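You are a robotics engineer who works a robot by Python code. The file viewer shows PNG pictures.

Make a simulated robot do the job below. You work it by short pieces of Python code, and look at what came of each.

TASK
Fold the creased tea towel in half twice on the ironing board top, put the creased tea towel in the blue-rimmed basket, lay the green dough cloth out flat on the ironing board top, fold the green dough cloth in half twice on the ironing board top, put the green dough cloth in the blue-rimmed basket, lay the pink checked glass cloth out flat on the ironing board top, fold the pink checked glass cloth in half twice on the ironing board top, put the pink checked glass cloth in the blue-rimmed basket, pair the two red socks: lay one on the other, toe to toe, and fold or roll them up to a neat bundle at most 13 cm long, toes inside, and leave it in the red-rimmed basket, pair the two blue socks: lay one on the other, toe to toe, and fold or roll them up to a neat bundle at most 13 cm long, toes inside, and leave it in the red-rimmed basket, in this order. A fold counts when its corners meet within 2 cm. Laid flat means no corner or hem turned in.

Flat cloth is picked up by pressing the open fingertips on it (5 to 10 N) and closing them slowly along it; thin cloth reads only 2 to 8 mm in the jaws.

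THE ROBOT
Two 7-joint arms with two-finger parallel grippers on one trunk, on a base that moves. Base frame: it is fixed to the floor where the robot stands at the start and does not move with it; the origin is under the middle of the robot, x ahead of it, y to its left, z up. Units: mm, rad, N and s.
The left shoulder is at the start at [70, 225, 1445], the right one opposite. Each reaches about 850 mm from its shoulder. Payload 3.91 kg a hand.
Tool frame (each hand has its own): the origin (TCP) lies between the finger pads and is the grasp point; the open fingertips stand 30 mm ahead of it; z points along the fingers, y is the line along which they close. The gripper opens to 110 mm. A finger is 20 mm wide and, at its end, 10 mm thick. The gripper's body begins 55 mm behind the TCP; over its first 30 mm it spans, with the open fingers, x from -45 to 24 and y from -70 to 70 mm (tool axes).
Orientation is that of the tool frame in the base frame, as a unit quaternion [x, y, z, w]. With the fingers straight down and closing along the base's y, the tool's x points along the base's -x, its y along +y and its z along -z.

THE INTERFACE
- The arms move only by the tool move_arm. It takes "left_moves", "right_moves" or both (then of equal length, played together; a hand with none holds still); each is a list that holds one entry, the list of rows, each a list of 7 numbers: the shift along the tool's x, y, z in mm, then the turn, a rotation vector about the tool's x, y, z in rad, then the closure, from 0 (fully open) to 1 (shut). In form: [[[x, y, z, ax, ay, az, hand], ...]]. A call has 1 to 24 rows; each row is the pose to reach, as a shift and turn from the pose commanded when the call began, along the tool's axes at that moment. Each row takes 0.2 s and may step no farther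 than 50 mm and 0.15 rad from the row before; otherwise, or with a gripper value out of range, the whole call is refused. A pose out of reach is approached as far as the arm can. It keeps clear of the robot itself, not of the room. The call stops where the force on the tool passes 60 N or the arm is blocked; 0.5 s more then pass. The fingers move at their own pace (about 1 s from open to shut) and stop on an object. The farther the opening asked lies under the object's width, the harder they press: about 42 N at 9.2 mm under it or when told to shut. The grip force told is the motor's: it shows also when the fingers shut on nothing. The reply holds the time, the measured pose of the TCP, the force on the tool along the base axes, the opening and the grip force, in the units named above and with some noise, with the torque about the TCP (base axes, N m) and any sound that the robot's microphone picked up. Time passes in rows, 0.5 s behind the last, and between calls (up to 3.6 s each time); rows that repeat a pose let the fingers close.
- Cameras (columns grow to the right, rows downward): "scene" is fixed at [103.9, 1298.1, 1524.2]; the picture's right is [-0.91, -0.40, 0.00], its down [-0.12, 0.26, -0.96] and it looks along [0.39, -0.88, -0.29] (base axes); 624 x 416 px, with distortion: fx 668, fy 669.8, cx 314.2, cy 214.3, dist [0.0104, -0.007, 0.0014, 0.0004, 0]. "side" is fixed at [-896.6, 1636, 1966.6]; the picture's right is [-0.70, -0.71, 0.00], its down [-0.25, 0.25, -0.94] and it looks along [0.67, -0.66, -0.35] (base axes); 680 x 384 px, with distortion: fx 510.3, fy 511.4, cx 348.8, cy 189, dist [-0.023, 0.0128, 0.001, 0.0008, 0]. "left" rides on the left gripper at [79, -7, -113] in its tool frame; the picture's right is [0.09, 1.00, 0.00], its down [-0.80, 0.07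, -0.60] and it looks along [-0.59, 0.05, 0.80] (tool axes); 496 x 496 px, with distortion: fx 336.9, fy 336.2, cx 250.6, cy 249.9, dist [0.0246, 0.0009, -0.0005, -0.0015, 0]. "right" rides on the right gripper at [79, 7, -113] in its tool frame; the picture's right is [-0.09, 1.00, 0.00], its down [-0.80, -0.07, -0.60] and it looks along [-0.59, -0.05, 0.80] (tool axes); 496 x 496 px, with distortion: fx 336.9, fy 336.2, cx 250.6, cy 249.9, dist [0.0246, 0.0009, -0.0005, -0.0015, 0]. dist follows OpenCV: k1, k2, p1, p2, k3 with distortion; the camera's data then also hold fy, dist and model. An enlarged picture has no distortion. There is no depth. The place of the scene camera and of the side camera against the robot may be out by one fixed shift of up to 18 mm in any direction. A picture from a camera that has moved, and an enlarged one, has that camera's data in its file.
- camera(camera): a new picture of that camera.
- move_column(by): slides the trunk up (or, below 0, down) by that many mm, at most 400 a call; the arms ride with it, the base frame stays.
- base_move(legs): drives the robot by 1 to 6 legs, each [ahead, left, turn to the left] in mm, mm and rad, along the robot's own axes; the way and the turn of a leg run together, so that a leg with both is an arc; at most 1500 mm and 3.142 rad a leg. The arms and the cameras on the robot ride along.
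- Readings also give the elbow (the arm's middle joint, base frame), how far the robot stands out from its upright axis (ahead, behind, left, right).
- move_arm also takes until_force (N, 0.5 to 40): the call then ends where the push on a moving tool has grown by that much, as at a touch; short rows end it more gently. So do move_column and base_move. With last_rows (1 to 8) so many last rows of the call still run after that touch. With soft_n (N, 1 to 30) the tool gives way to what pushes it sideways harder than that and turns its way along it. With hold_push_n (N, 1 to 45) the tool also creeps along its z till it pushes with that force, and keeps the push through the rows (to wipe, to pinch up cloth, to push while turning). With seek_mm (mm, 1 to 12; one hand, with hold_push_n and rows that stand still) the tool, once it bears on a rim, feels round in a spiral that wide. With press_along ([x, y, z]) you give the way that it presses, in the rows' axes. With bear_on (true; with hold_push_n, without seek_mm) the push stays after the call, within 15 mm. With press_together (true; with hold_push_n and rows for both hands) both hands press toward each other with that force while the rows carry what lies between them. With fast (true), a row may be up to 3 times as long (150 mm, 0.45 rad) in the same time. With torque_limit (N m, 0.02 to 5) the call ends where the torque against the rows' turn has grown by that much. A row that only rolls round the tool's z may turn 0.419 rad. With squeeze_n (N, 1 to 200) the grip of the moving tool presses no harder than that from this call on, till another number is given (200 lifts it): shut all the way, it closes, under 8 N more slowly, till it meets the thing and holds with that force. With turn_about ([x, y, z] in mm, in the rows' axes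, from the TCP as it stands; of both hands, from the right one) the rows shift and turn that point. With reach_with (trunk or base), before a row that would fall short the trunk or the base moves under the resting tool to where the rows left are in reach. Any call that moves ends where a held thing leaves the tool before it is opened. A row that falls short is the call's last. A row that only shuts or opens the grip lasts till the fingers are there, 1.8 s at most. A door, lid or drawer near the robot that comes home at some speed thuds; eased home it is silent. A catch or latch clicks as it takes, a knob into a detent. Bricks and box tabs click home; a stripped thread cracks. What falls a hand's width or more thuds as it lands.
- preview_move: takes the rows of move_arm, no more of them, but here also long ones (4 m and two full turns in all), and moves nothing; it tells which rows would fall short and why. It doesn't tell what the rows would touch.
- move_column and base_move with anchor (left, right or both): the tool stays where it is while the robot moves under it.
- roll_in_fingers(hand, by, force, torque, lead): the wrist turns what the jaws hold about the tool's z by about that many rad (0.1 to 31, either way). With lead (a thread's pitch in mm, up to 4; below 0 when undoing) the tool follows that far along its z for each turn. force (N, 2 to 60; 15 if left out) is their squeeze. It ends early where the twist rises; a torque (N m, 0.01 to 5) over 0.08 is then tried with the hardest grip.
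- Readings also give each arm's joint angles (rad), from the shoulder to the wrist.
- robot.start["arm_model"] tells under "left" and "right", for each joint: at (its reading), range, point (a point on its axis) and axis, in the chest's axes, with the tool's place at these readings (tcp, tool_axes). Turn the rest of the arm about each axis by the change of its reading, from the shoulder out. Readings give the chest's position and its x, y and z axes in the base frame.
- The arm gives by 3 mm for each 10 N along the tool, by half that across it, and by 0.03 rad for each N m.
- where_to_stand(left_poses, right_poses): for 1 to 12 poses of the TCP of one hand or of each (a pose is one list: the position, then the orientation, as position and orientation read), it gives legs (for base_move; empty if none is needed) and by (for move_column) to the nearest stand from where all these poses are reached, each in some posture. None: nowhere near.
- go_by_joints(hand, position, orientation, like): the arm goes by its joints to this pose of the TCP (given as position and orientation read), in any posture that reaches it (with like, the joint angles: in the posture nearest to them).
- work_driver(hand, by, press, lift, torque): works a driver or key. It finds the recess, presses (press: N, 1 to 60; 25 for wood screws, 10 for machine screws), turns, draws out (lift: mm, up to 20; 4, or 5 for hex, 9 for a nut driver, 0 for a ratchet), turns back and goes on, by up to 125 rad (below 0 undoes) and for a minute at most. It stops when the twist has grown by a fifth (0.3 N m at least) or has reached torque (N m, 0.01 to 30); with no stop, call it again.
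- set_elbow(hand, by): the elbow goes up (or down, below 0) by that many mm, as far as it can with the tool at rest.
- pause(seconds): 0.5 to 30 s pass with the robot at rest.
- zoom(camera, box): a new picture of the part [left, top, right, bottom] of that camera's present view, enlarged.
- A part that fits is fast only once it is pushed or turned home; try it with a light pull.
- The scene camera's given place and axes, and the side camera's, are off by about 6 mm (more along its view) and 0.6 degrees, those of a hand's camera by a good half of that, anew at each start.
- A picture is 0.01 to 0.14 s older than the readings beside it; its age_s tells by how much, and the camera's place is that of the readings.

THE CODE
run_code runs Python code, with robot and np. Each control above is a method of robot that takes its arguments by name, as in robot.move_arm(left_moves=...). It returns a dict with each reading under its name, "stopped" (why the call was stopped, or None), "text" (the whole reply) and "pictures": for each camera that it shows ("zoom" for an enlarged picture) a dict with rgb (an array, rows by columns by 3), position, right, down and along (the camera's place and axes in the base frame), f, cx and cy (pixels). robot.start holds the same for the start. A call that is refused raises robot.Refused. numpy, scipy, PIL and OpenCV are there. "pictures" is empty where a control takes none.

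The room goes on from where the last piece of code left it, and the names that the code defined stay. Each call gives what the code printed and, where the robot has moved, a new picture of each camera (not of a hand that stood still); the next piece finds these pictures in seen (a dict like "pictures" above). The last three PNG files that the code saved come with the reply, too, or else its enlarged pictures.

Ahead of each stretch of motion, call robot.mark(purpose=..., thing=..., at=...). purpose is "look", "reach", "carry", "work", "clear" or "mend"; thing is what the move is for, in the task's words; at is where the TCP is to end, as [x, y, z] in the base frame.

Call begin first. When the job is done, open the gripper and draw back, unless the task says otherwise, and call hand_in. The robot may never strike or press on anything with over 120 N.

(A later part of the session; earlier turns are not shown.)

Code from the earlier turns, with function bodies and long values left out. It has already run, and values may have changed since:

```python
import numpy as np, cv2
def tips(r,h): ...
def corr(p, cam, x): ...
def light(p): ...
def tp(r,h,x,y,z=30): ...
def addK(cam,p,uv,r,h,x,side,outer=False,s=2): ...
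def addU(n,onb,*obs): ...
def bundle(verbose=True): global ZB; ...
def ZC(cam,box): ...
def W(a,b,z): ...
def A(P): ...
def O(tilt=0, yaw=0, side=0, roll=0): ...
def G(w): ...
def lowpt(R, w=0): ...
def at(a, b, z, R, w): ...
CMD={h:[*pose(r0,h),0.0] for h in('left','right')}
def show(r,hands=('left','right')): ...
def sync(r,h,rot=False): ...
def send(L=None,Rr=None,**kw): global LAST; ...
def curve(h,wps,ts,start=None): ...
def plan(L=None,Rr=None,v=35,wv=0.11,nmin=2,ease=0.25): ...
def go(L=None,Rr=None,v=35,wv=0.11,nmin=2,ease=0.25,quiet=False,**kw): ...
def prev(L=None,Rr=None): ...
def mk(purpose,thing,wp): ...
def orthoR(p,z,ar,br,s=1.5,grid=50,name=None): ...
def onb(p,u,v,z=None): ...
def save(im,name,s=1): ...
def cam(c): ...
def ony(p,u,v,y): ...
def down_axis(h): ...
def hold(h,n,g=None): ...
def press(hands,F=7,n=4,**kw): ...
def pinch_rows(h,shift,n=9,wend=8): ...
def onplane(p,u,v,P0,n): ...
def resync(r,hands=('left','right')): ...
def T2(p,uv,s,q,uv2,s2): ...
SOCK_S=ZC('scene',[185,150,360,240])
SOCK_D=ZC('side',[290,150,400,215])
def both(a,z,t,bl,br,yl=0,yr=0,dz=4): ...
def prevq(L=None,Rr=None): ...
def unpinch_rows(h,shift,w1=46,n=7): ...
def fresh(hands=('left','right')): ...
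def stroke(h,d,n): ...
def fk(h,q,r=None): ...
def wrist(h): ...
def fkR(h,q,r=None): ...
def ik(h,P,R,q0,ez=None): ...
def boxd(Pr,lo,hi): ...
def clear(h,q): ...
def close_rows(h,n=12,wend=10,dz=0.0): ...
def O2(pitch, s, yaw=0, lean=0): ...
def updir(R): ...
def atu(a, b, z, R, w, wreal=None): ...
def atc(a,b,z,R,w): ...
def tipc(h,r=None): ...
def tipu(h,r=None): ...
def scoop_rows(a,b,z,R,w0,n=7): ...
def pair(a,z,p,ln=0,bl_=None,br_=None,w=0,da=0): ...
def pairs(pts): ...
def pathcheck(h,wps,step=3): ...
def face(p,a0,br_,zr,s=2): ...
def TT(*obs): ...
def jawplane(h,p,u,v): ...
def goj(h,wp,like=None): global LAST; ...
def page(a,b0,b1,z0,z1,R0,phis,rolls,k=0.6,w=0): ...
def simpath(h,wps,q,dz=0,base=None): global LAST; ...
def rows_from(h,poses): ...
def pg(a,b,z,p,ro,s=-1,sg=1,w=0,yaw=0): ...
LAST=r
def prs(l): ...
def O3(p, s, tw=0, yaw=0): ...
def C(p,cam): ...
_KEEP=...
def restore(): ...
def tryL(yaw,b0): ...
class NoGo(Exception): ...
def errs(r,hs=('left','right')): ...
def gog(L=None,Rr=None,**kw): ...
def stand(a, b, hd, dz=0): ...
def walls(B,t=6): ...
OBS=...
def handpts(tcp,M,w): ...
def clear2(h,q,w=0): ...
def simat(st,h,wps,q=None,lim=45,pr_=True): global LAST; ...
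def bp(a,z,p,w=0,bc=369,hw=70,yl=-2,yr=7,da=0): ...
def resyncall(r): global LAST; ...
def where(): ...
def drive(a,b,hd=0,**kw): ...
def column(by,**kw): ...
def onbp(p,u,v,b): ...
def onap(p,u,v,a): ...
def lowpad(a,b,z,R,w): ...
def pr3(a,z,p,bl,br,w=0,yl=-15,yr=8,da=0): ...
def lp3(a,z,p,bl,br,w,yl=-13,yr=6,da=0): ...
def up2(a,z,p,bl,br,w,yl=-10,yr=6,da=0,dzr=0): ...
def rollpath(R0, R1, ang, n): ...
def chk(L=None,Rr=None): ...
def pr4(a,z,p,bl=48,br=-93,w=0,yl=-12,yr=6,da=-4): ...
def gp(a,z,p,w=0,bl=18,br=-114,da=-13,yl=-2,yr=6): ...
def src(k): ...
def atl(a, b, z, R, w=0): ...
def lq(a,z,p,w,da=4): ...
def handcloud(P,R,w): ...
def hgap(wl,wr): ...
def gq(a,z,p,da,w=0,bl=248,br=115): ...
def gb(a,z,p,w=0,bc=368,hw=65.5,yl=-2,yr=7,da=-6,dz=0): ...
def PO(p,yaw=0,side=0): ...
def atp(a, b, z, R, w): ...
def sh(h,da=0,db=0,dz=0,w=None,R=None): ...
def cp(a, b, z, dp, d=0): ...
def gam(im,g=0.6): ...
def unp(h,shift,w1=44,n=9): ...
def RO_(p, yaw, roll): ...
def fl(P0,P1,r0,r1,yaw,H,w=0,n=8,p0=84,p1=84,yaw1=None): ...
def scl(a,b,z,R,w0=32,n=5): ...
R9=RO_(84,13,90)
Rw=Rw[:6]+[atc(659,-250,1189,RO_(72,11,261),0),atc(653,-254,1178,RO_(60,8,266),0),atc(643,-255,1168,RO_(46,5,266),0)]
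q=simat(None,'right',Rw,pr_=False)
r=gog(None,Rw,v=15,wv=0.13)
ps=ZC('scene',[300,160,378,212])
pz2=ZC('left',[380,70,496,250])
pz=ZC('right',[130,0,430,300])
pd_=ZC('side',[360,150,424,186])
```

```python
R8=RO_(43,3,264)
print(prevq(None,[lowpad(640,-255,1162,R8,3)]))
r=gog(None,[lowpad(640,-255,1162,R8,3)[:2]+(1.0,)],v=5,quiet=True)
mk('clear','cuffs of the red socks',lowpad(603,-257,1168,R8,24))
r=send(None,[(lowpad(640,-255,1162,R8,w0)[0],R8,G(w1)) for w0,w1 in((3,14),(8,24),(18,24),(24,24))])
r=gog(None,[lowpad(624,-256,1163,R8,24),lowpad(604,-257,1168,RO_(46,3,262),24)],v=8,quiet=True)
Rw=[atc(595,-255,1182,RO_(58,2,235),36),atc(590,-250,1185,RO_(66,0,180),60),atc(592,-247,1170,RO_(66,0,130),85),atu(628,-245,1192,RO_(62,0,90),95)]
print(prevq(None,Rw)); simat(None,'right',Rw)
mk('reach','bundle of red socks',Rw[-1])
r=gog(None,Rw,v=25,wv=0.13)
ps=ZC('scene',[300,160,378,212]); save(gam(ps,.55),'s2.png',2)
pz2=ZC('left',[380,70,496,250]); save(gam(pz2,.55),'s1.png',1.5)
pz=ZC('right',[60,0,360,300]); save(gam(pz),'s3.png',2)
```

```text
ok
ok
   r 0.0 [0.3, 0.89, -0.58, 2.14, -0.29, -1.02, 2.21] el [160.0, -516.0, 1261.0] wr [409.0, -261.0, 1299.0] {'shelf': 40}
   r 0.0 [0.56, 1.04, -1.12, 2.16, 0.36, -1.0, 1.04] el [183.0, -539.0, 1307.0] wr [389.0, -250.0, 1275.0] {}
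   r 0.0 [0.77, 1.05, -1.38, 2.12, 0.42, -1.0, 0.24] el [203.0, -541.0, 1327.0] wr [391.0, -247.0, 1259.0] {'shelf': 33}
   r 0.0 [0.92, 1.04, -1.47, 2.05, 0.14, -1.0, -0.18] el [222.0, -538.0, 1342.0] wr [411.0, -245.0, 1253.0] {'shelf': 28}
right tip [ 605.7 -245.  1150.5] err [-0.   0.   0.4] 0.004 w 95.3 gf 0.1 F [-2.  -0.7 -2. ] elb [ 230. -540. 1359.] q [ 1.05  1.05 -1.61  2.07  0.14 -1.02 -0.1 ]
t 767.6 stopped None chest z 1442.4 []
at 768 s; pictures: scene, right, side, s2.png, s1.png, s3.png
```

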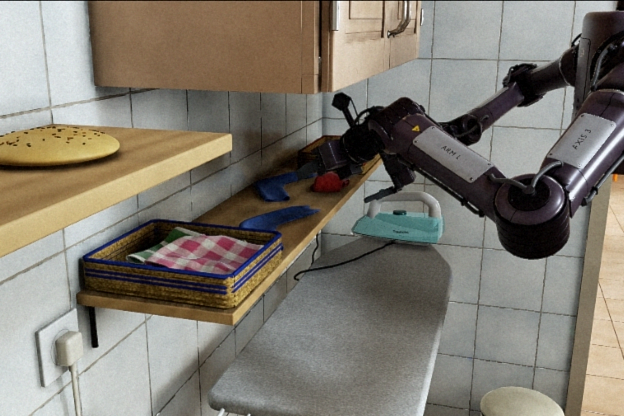

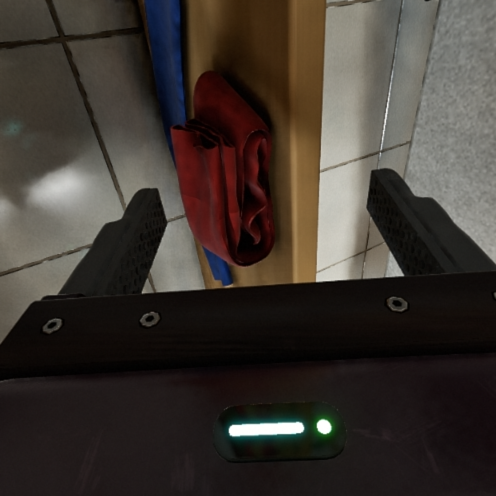

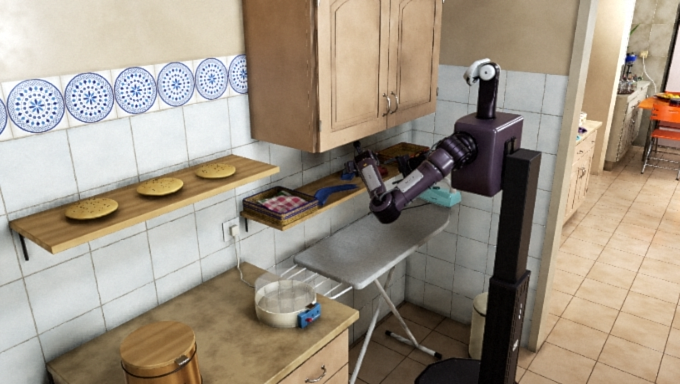

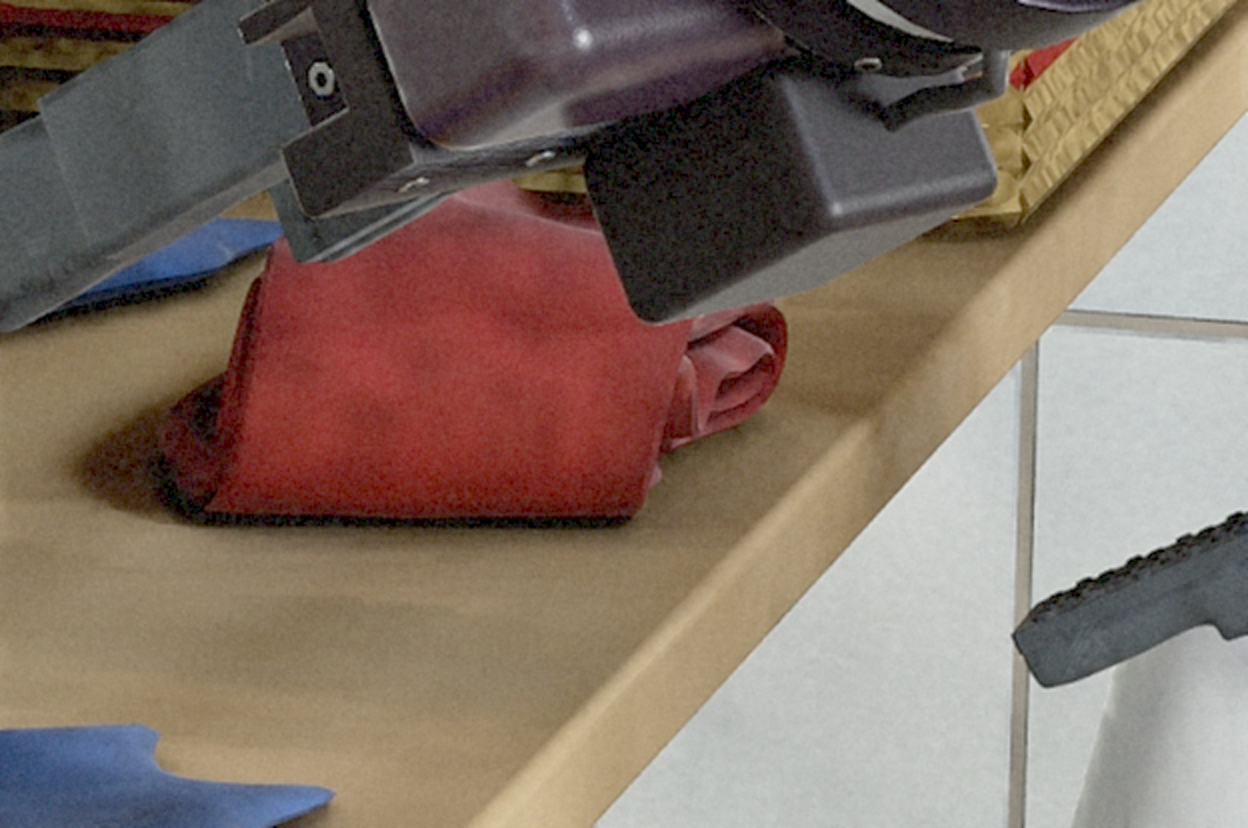

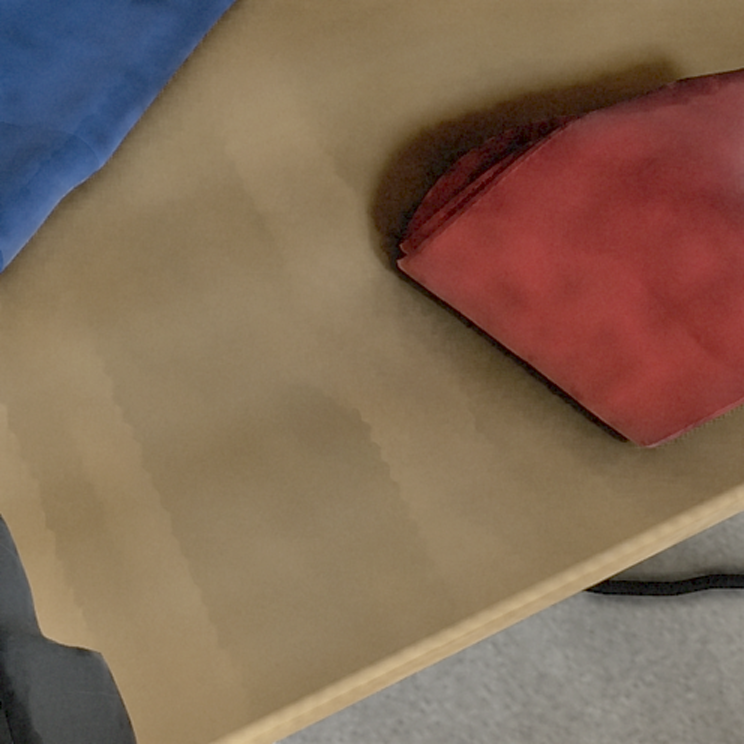

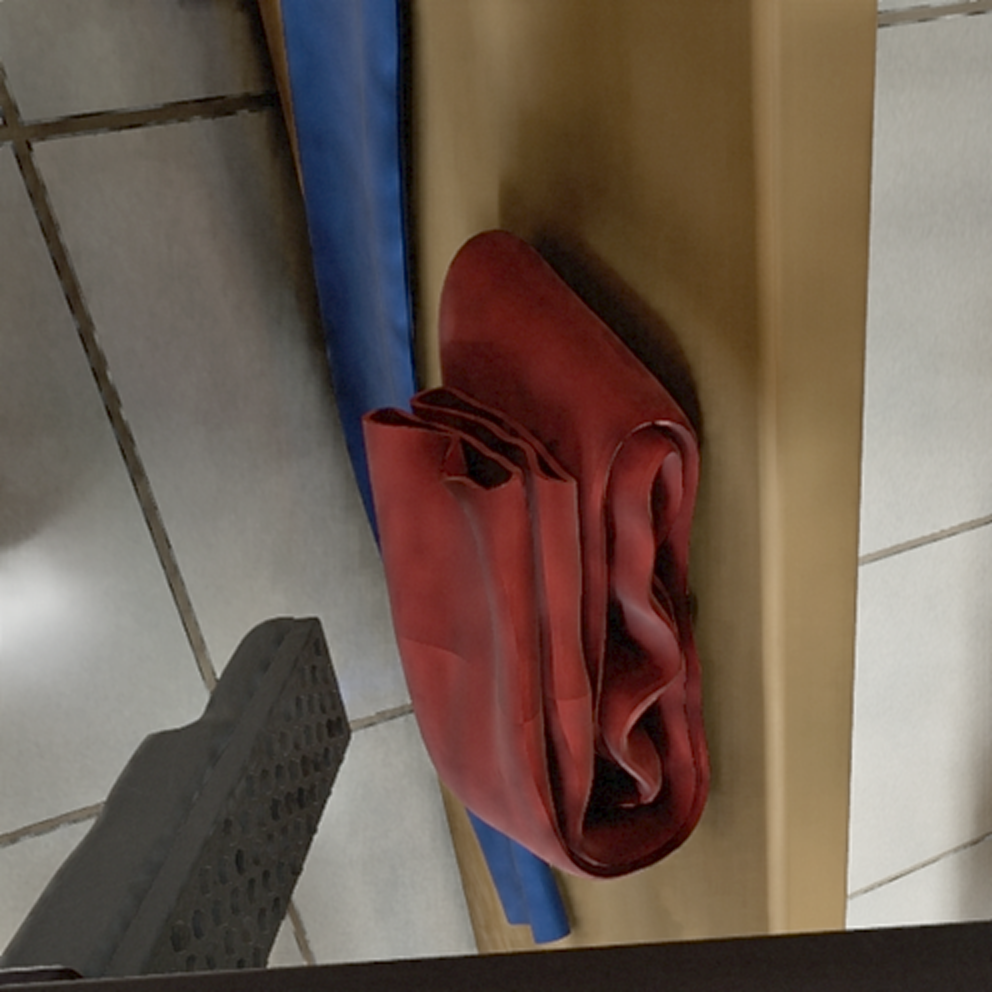

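```python
fresh(['right'])
R6=RO_(62,0,90)
Rw=[atu(655,-242,1178,R6,90),atu(660,-242,1160,R6,80),atu(660,-242,1143,R6,76)]
mk('reach','bundle of red socks',Rw[-1])
r=gog(None,Rw,v=12,quiet=True)
r=send(None,hold('right',5),hold_push_n=4,press_along=down_axis('right')); print(tipu('right'),A(r['right_ft_force']))
r=gog(None,[sh('right',-46,0,-0.8)],v=7,quiet=True); print(tipu('right'),A(r['right_ft_force']))
ps=ZC('scene',[310,160,388,212]); save(gam(ps,.55),'s2.png',2)
pz2=ZC('left',[380,110,496,290]); save(gam(pz2,.55),'s1.png',1.5)
pz=ZC('right',[60,0,360,300]); save(gam(pz),'s3.png',2)
```

```text
[ 659.8 -242.1 1140.6] [-2.34800188 -0.16397307  4.        ]
[ 614.6 -242.  1140.5] [-0.11334393 -0.08457632  2.        ]
at 772 s; pictures: scene, right, side, s2.png, s1.png, s3.png
```

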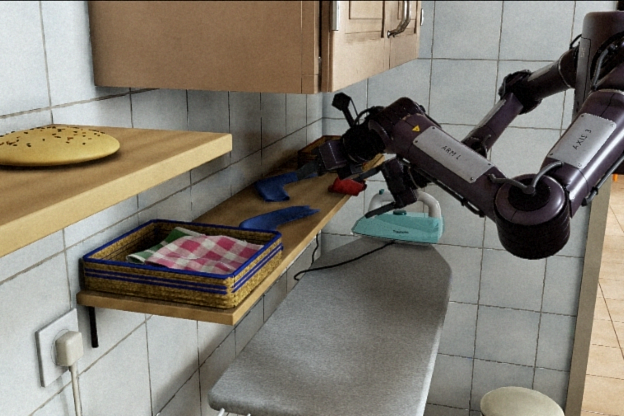

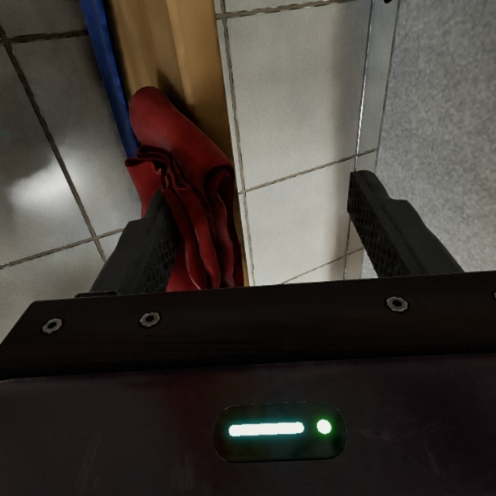

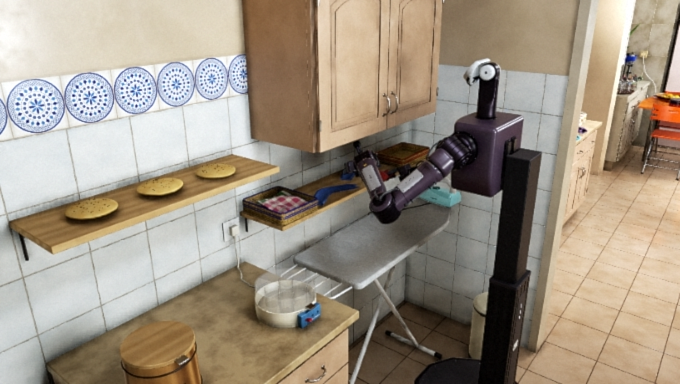

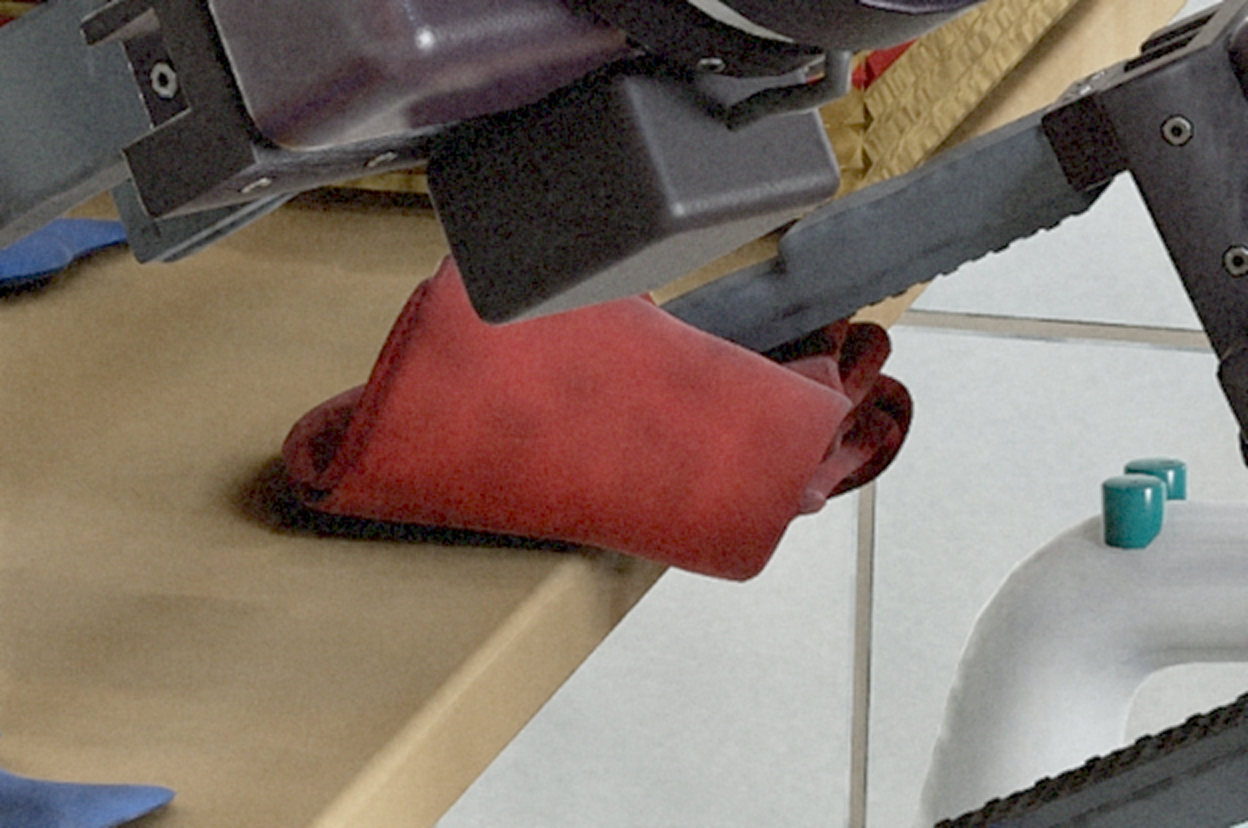

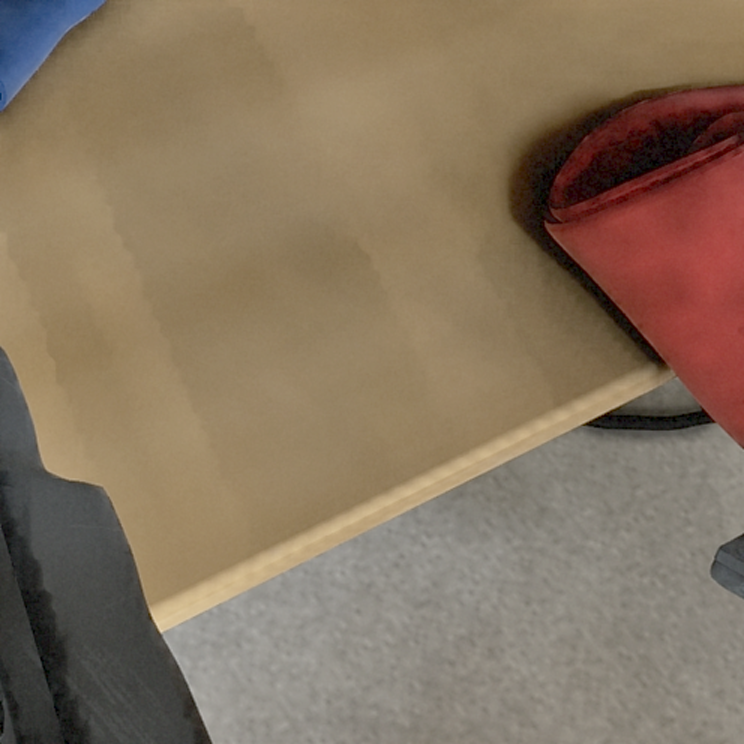

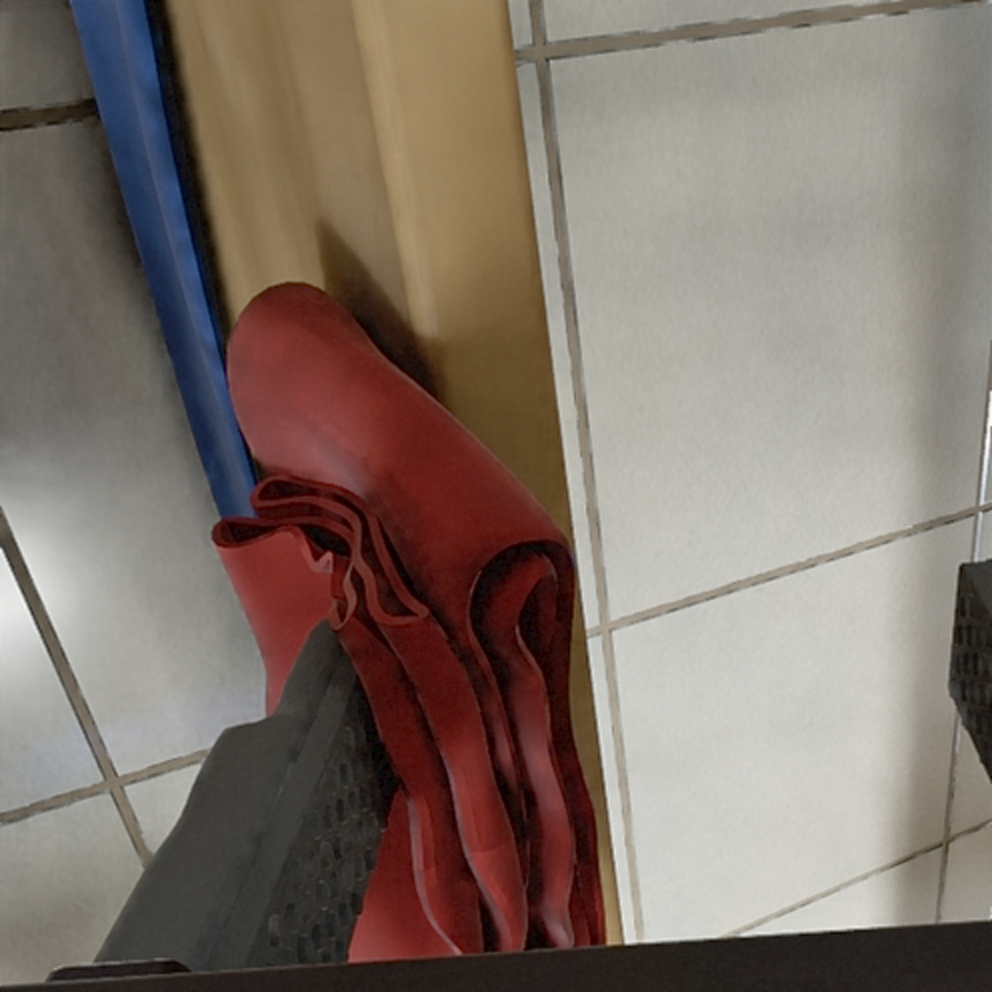

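```python
ws=[68,60,52,44,36,28,20,12,0,0,0,0]; wl_=[76,70,62,54,46,38,30,22,14,10,9,9]
Rw=[]
for i,(w,w0) in enumerate(zip(ws,wl_)):
    f=min(1,(i+1)/7); R=RO_(62+12*f,0,90)
    P=atu(614.5-4.5*f,-242,1141+3.5*min(1,max(0,(i-4)/4)),R,w0)[0]; Rw.append((P,R,G(w)))
mk('reach','bundle of red socks',Rw[-1])
r=send(None,Rw); show(r,['right']); print(tipu('right'))
ps=ZC('scene',[315,160,393,212]); save(gam(ps,.55),'s2.png',2)
pz=ZC('right',[120,20,420,320]); save(gam(pz),'s3.png',2)
```

```text
right tip [ 608.3 -241.9 1138.2] err [-0.5  0.1 -2. ] 0.004 w 6.8 gf 18.5 F [-2.9 -1.8  0.7] elb [ 254. -516. 1339.] q [ 1.05  0.91 -1.92  1.94  0.91 -0.9  -0.56]
t 774.9 stopped None chest z 1442.8 []
[ 609.2 -241.9 1141.5]
at 775 s; pictures: scene, right, side, s2.png, s3.png
```

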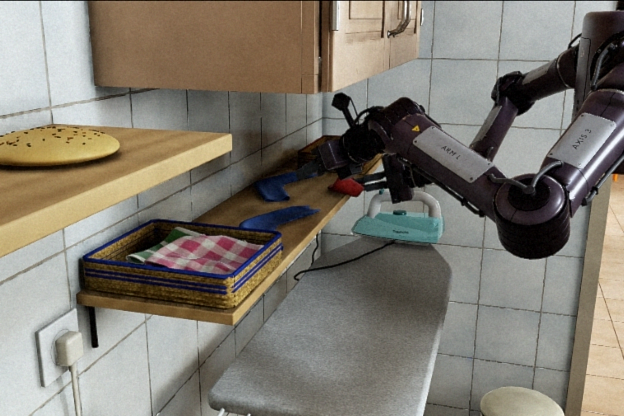

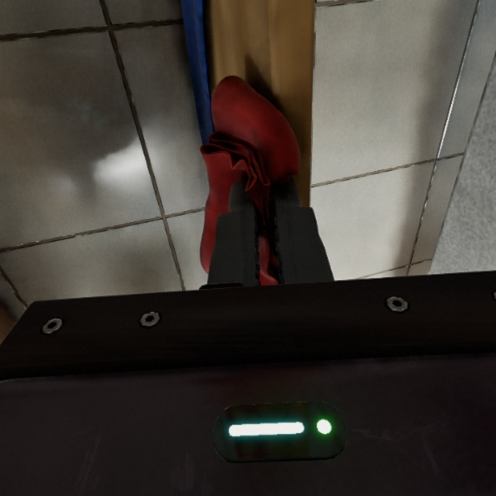

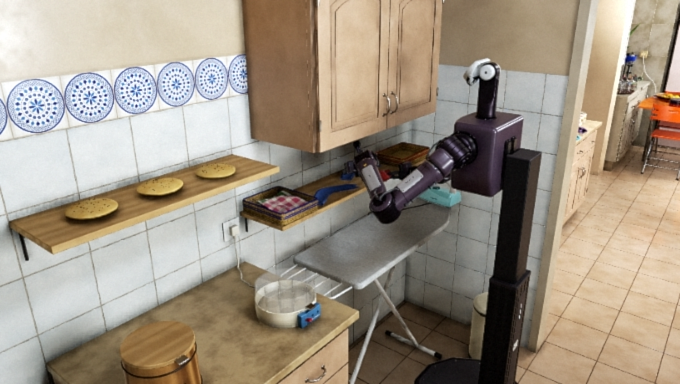

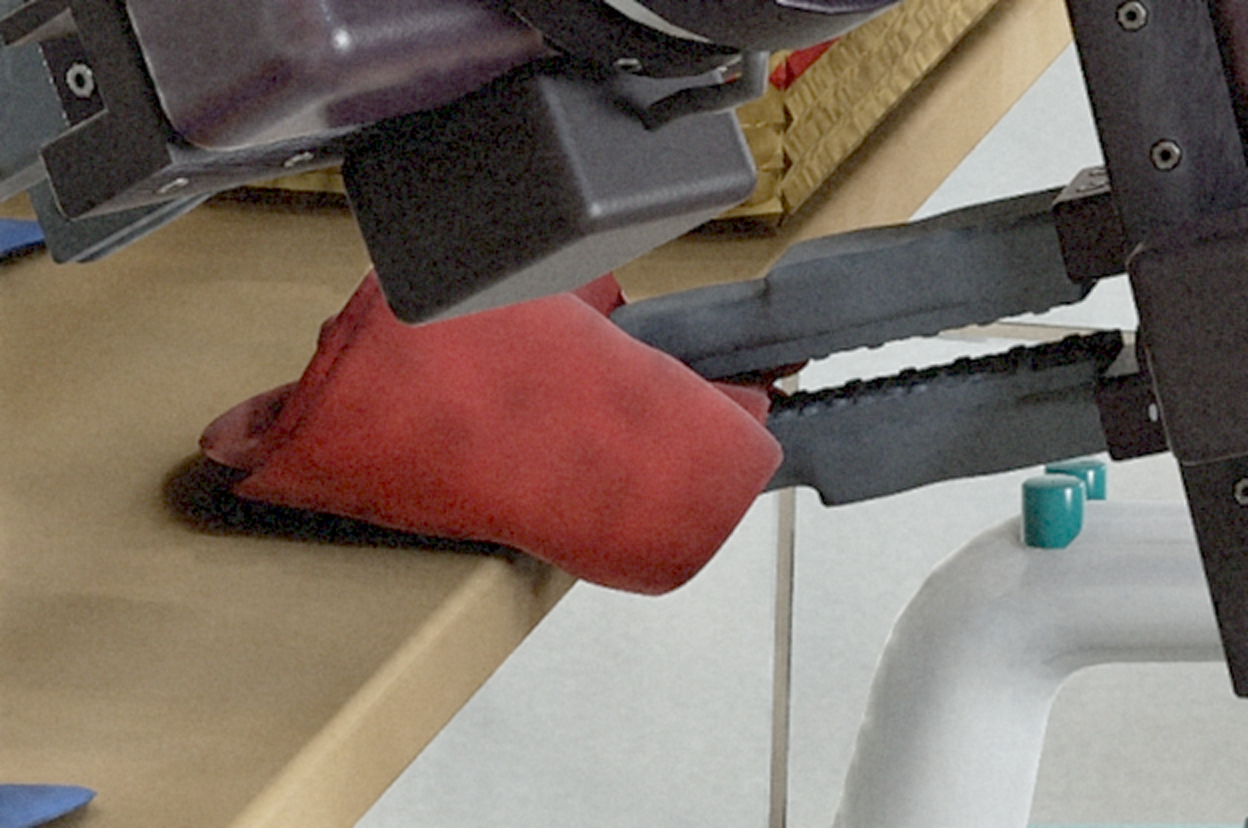

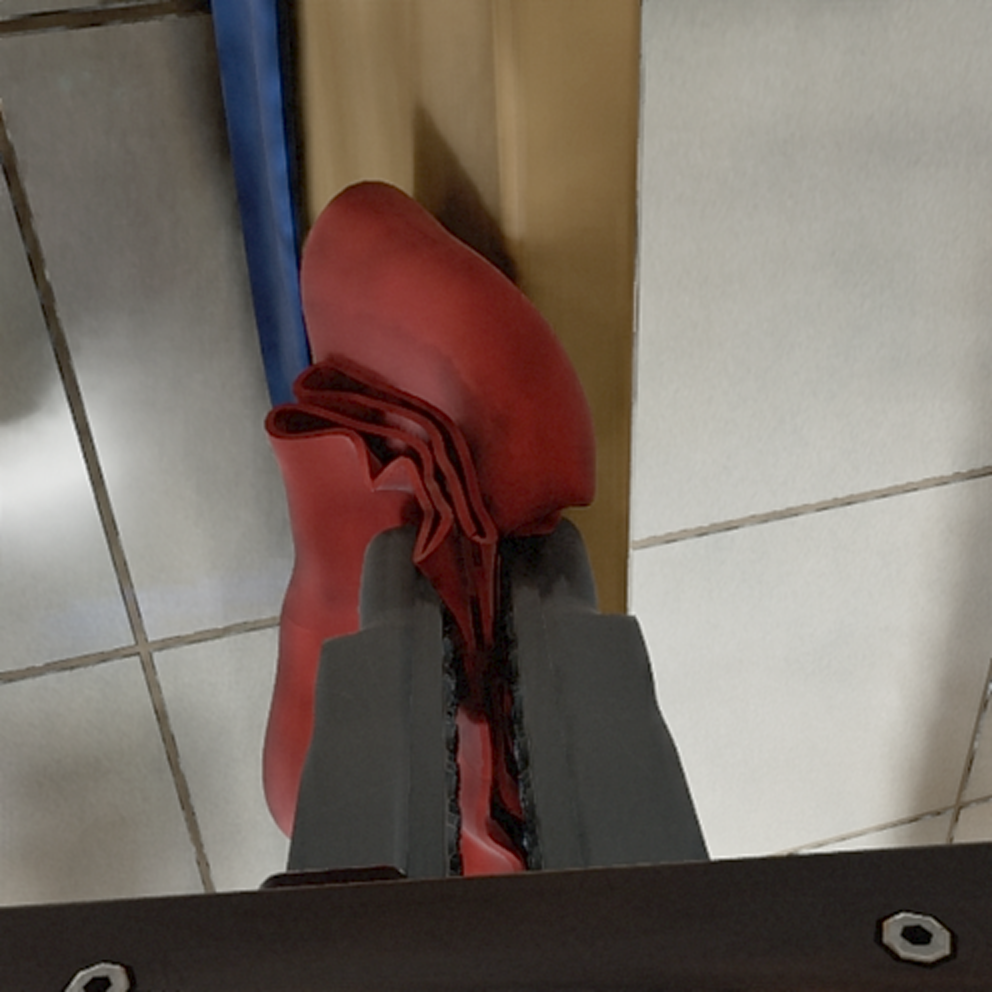

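```python
pz=ZC('right',[230,140,330,240]); save(gam(pz,.45),'s3.png',2)
pd_=ZC('side',[372,160,414,184]); save(gam(pd_,.6),'s1.png',2)
pz2=ZC('left',[430,170,496,270]); save(gam(pz2,.55),'s2.png',1.5)
```

```text
at 775 s; pictures: s3.png, s1.png, s2.png
```

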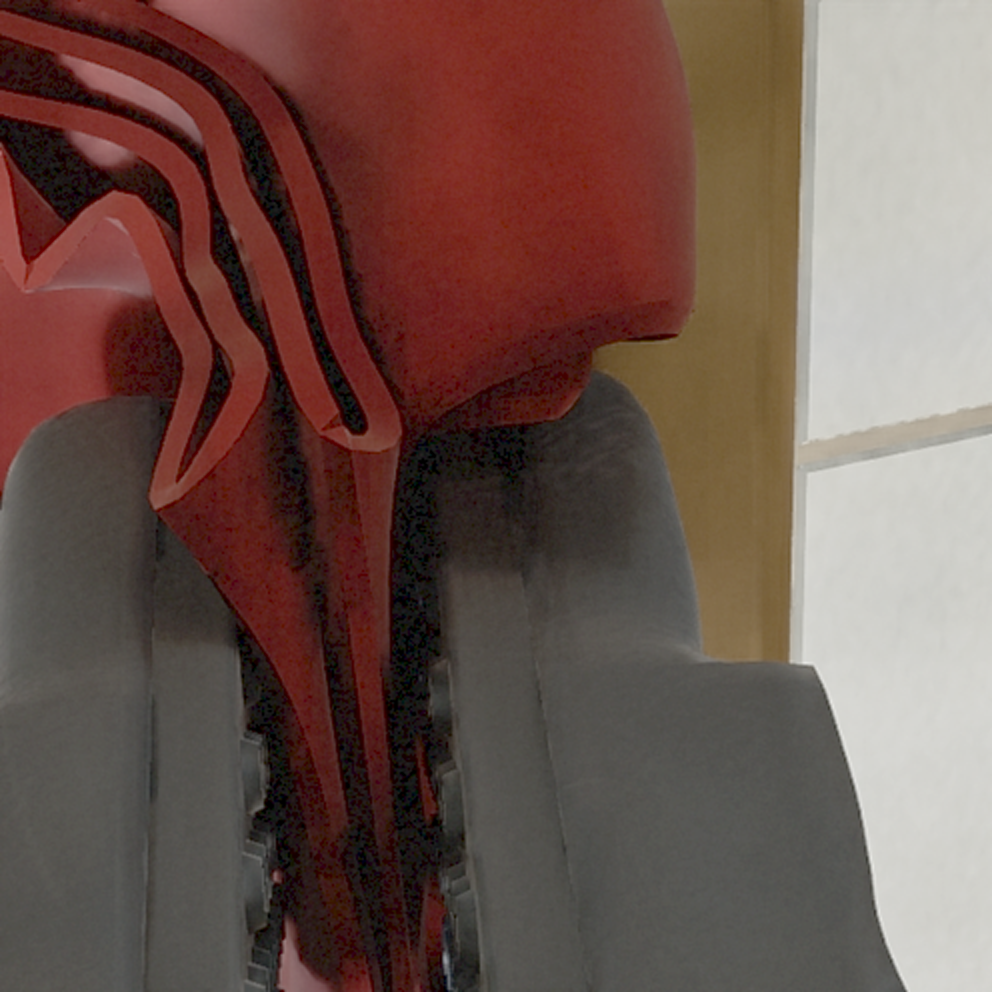

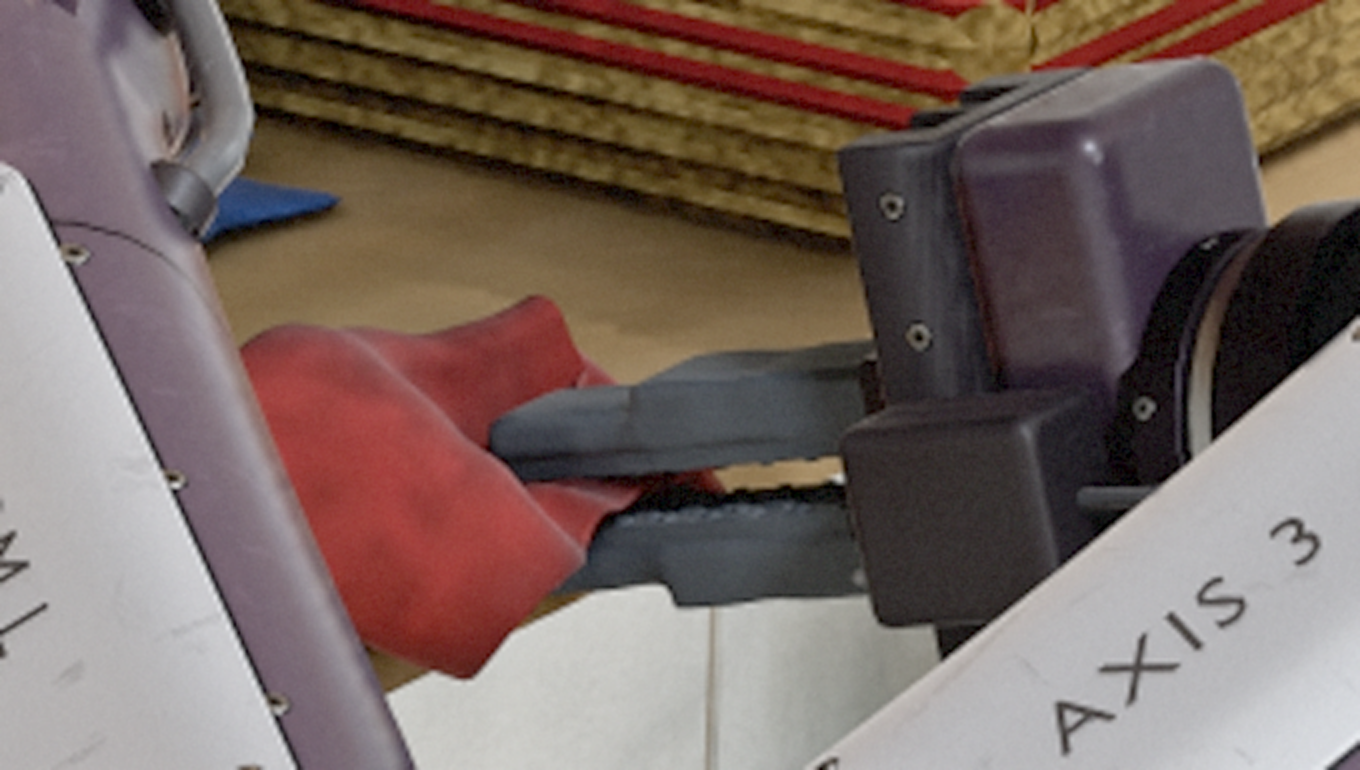

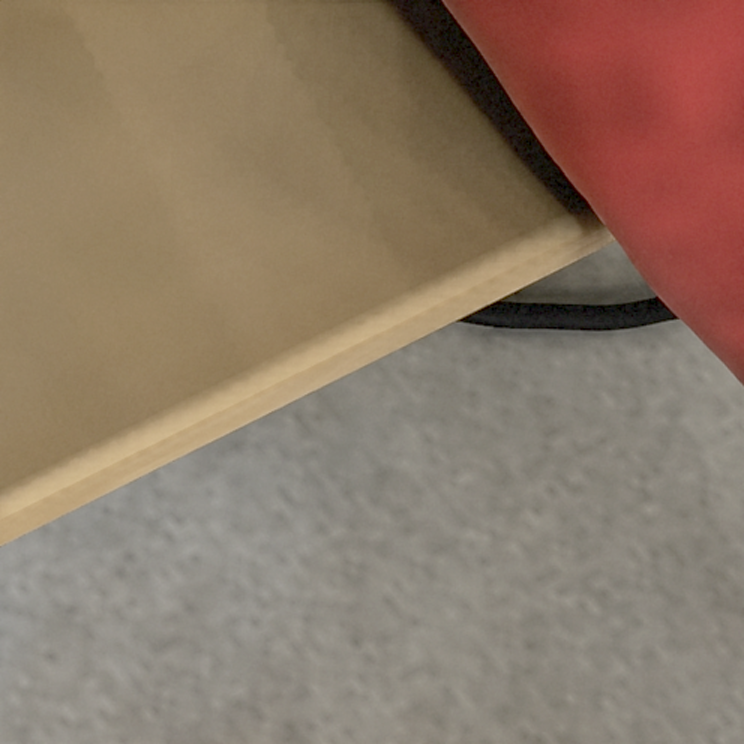

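```python
for nm,(u,v),b_ in(('outer loop',(685,330),-268),('inner loop',(570,415),-262),('cuff',(390,440),-263),('cuff2',(165,500),-260),('base in jaws',(430,800),-235),('cuff in jaws',(370,800),-245)):
    print(nm,onbp(pz,u/2,v/2,b_))
# basket plan
def bk(a,b,z,p,yaw=-8,w=0): return atc(a,b,z,RO_(p,yaw,90),w)
Rw=[bk(612,-244,1165,76,0),bk(620,-290,1215,80,-3),bk(650,-400,1255,82,-6),bk(690,-500,1250,76,-8),bk(716,-555,1225,62,-8),bk(712,-575,1190,48,-8),bk(696,-578,1160,40,-8),bk(688,-578,1151,38,-8)]
print(prevq(None,Rw)); q=simat(None,'right',Rw,lim=60)
print('basket floor', 'rim',onb(ps,790/2,80/2,1181))
```

```text
outer loop [ 575.4 -268.  1134.3]
inner loop [ 582.6 -262.  1136.2]
cuff [ 581.6 -263.  1143.8]
cuff2 [ 586.4 -260.  1151.6]
base in jaws [ 599.8 -235.  1137.3]
cuff in jaws [ 585.4 -245.  1144.4]
ok
   r 0.0 [1.08, 0.94, -1.9, 1.97, 0.9, -0.91, -0.56] el [253.0, -520.0, 1347.0] wr [399.0, -244.0, 1218.0] {'shelf': 23}
   r 0.0 [1.14, 1.07, -1.87, 2.05, 0.87, -0.89, -0.55] el [229.0, -544.0, 1371.0] wr [404.0, -279.0, 1253.0] {}
   r 0.0 [1.23, 1.33, -1.77, 1.99, 0.52, -0.72, -0.25] el [170.0, -576.0, 1409.0] wr [433.0, -377.0, 1286.0] {}
   r 0.0 [1.32, 1.39, -1.69, 1.76, 0.14, -0.5, 0.0] el [157.0, -581.0, 1422.0] wr [479.0, -470.0, 1303.0] {'rb': 28}
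   r 0.0 [1.41, 1.31, -1.63, 1.49, -0.29, -0.3, 0.13] el [182.0, -574.0, 1426.0] wr [524.0, -528.0, 1328.0] {'cup': 36, 'rb': 21}
   r 0.0 [1.48, 1.2, -1.63, 1.29, -0.6, -0.17, 0.16] el [213.0, -562.0, 1430.0] wr [550.0, -552.0, 1337.0] {'shelf': 51, 'cup': 6, 'rb': 14}
   r 0.0 [1.49, 1.15, -1.65, 1.21, -0.73, -0.11, 0.17] el [226.0, -556.0, 1430.0] wr [556.0, -558.0, 1328.0] {'shelf': 22, 'cup': 8, 'rb': 17}
   r 0.0 [1.48, 1.15, -1.65, 1.2, -0.76, -0.1, 0.17] el [226.0, -555.0, 1429.0] wr [554.0, -559.0, 1324.0] {'shelf': 13, 'cup': 11, 'rb': 14}
basket floor rim [ 593.4 -288.9 1181. ]
at 775 s; pictures: scene, side
```

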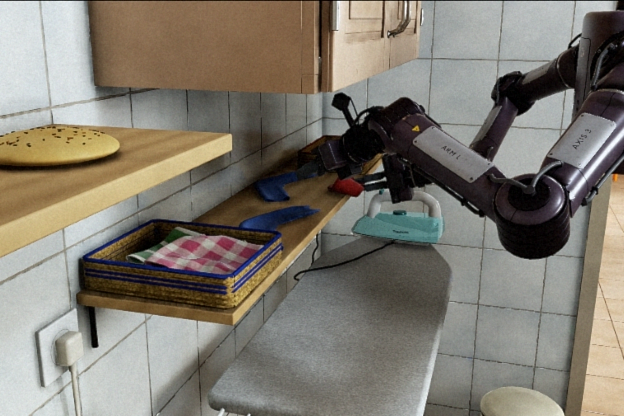

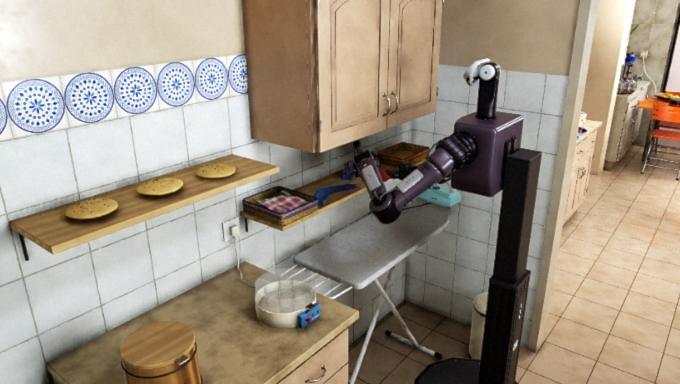

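```python
Rw=[bk(612,-244,1165,76,0),bk(620,-290,1215,80,-3),bk(650,-400,1255,82,-6),bk(695,-510,1252,76,-8),bk(730,-575,1225,63,-8),bk(733,-596,1190,50,-8),bk(722,-598,1162,42,-8),bk(714,-598,1152,40,-8)]
q0=np.array(LAST['right_joint angles'])
for ez in(1280,1230):
    q,e=ik('right',*CMD['right'][:2],q0,ez=ez); print(ez,e,q.round(2))
    simat(None,'right',Rw,q=q,lim=60)
print(TT((SOCK_D,1038/2,38/2),(SOCK_S,803/2,105/2)))
pd_=cam('side'); pc=cam('scene')
print('cup corner',onap(pc,838/2,118/2,505),onap(pd_,872/2,222/2,505))
```

```text
1280 0.0022101854273636145 [ 0.61  0.9  -1.39  1.94  0.8  -0.79 -0.76]
   r 0.0 [0.63, 0.92, -1.37, 1.98, 0.81, -0.79, -0.79] el [205.0, -517.0, 1286.0] wr [399.0, -244.0, 1218.0] {'shelf': 23}
   r 0.0 [0.66, 1.05, -1.31, 2.05, 0.79, -0.8, -0.74] el [191.0, -540.0, 1315.0] wr [404.0, -279.0, 1253.0] {}
   r 0.0 [0.72, 1.31, -1.2, 2.0, 0.47, -0.68, -0.36] el [154.0, -575.0, 1376.0] wr [433.0, -377.0, 1286.0] {}
   r 0.0 [0.81, 1.36, -1.1, 1.73, 0.08, -0.47, -0.09] el [149.0, -580.0, 1395.0] wr [484.0, -480.0, 1305.0] {'rb': 26}
   r 0.0 [0.97, 1.24, -1.05, 1.39, -0.35, -0.28, -0.05] el [185.0, -568.0, 1387.0] wr [536.0, -548.0, 1325.0] {'cup': 39, 'rb': 19}
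   r 0.0 [1.11, 1.11, -1.07, 1.13, -0.66, -0.22, -0.1] el [223.0, -551.0, 1385.0] wr [566.0, -573.0, 1331.0] {'shelf': 50, 'cup': 26, 'rb': 9}
   r 0.0 [1.16, 1.04, -1.09, 1.0, -0.81, -0.2, -0.12] el [242.0, -540.0, 1385.0] wr [576.0, -578.0, 1325.0] {'shelf': 23, 'cup': 29, 'rb': 0}
   r 0.0 [1.16, 1.04, -1.1, 1.0, -0.84, -0.2, -0.12] el [242.0, -540.0, 1385.0] wr [574.0, -578.0, 1320.0] {'shelf': 14, 'cup': 32, 'rb': 2}
1230 0.0036099044282273812 [ 0.27  0.78 -0.97  1.96  0.7  -0.69 -0.97]
   r 0.0 [0.29, 0.8, -0.96, 1.99, 0.7, -0.7, -0.98] el [159.0, -494.0, 1234.0] wr [399.0, -244.0, 1218.0] {'shelf': 23}
   r 0.0 [0.29, 0.92, -0.87, 2.06, 0.68, -0.72, -0.92] el [153.0, -519.0, 1260.0] wr [404.0, -279.0, 1253.0] {}
   r 0.0 [0.28, 1.2, -0.68, 2.0, 0.4, -0.65, -0.5] el [134.0, -564.0, 1331.0] wr [433.0, -377.0, 1286.0] {}
   r 0.0 [0.37, 1.26, -0.57, 1.73, 0.0, -0.46, -0.23] el [138.0, -572.0, 1355.0] wr [484.0, -480.0, 1305.0] {'rb': 26}
   r 0.0 [0.64, 1.13, -0.56, 1.38, -0.45, -0.34, -0.25] el [182.0, -557.0, 1343.0] wr [536.0, -548.0, 1325.0] {'cup': 42, 'rb': 19}
   r 0.0 [0.86, 1.01, -0.61, 1.11, -0.75, -0.35, -0.32] el [224.0, -539.0, 1346.0] wr [566.0, -573.0, 1331.0] {'shelf': 50, 'cup': 35, 'rb': 9}
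   r 0.0 [0.94, 0.96, -0.64, 0.98, -0.89, -0.38, -0.34] el [243.0, -529.0, 1349.0] wr [576.0, -578.0, 1325.0] {'shelf': 23, 'cup': 42, 'rb': 0}
   r 0.0 [0.94, 0.96, -0.64, 0.97, -0.92, -0.39, -0.33] el [243.0, -529.0, 1348.0] wr [574.0, -578.0, 1320.0] {'shelf': 14, 'cup': 44, 'rb': 2}
(array([ 797.6, -406.4, 1179. ]), [1.1, 1.1])
cup corner [ 505.  -536.2 1418.6] [ 505.  -503.3 1426.7]
at 775 s; pictures: none, as the robot has not moved
```

```python
OBS['cup']=[((505,-520,1422),(870,396,2100))]
_hp=handpts
def handpts(tcp,M,w):
    S=_hp(tcp,M,w)
    S=[s for s in S]
    for x in(-24,0,24):
        for y in np.linspace(-70,70,29): S.append((tcp+M@np.array([x,y,-55.]),0))
    for sy in(-1,1):
        for x in(-10,10):
            for z in np.linspace(-54,3,12): S.append((tcp+M@np.array([x,sy*(w/2+15),z]),0))
    return S
_KEEP['handpts']=handpts
q,e=ik('right',*CMD['right'][:2],q0,ez=1230)
for b_,yw in((-598,0),(-487,12)):
    print(b_)
    Rw=[bk(612,-244,1165,76,0),bk(620,-290,1222,80,-3),bk(650,-390,1262,82,-3),bk(690,(b_-390)/2,1262,76,yw/2),bk(722,b_+8,1232,62,yw),bk(729,b_,1196,48,yw),bk(715,b_,1171,41,yw),bk(699,b_,1150,38,yw)]
    simat(None,'right',Rw,q=q,lim=45)
```

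```text
-598
   r 0.0 [0.29, 0.8, -0.96, 1.99, 0.7, -0.7, -0.98] el [159.0, -494.0, 1234.0] wr [399.0, -244.0, 1218.0] {'shelf': 23}
   r 0.0 [0.29, 0.92, -0.86, 2.08, 0.67, -0.74, -0.92] el [154.0, -520.0, 1262.0] wr [404.0, -279.0, 1260.0] {}
   r 0.0 [0.29, 1.23, -0.68, 2.02, 0.34, -0.61, -0.46] el [133.0, -568.0, 1339.0] wr [432.0, -379.0, 1293.0] {}
   r 0.0 [0.39, 1.34, -0.58, 1.74, -0.03, -0.3, -0.19] el [131.0, -579.0, 1375.0] wr [477.0, -494.0, 1315.0] {'rb': 41}
   r 0.0 [0.71, 1.19, -0.62, 1.3, -0.52, -0.11, -0.29] el [177.0, -565.0, 1362.0] wr [528.0, -590.0, 1335.0] {'cup': 44, 'rb': 28}
   r 0.0 [0.99, 1.04, -0.72, 1.01, -0.85, -0.18, -0.4] el [231.0, -541.0, 1365.0] wr [565.0, -598.0, 1343.0] {'cup': 33, 'rb': 19}
   r 0.0 [1.04, 1.0, -0.76, 0.92, -0.96, -0.22, -0.41] el [244.0, -535.0, 1368.0] wr [571.0, -598.0, 1337.0] {'shelf': 32, 'cup': 35, 'rb': 12}
   r 0.0 [1.01, 1.01, -0.77, 0.94, -0.98, -0.22, -0.39] el [239.0, -537.0, 1364.0] wr [563.0, -598.0, 1323.0] {'shelf': 12, 'cup': 40, 'rb': 9}
-487
   r 0.0 [0.29, 0.8, -0.96, 1.99, 0.7, -0.7, -0.98] el [159.0, -494.0, 1234.0] wr [399.0, -244.0, 1218.0] {'shelf': 23}
   r 0.0 [0.29, 0.92, -0.86, 2.08, 0.67, -0.74, -0.92] el [154.0, -520.0, 1262.0] wr [404.0, -279.0, 1260.0] {}
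   r 0.0 [0.29, 1.23, -0.68, 2.02, 0.34, -0.61, -0.46] el [133.0, -568.0, 1339.0] wr [432.0, -379.0, 1293.0] {}
   r 0.0 [0.42, 1.29, -0.6, 1.79, -0.07, -0.29, -0.23] el [139.0, -575.0, 1363.0] wr [478.0, -461.0, 1315.0] {'rb': 40}
   r 0.0 [0.72, 1.16, -0.65, 1.46, -0.55, -0.1, -0.3] el [183.0, -560.0, 1355.0] wr [532.0, -519.0, 1335.0] {'cup': 20, 'rb': 28}
   r 0.0 [0.95, 1.02, -0.74, 1.22, -0.88, -0.18, -0.36] el [231.0, -539.0, 1356.0] wr [569.0, -521.0, 1343.0] {'cup': -17, 'rb': 19}
   r 0.0 [0.99, 0.99, -0.78, 1.17, -0.99, -0.22, -0.35] el [242.0, -533.0, 1358.0] wr [574.0, -517.0, 1337.0] {'shelf': 32, 'cup': -17, 'rb': 8}
   r 0.0 [0.96, 1.0, -0.79, 1.19, -1.01, -0.23, -0.33] el [237.0, -535.0, 1355.0] wr [566.0, -515.0, 1323.0] {'shelf': 12, 'cup': -6, 'rb': 5}
at 775 s; pictures: none, as the robot has not moved
```

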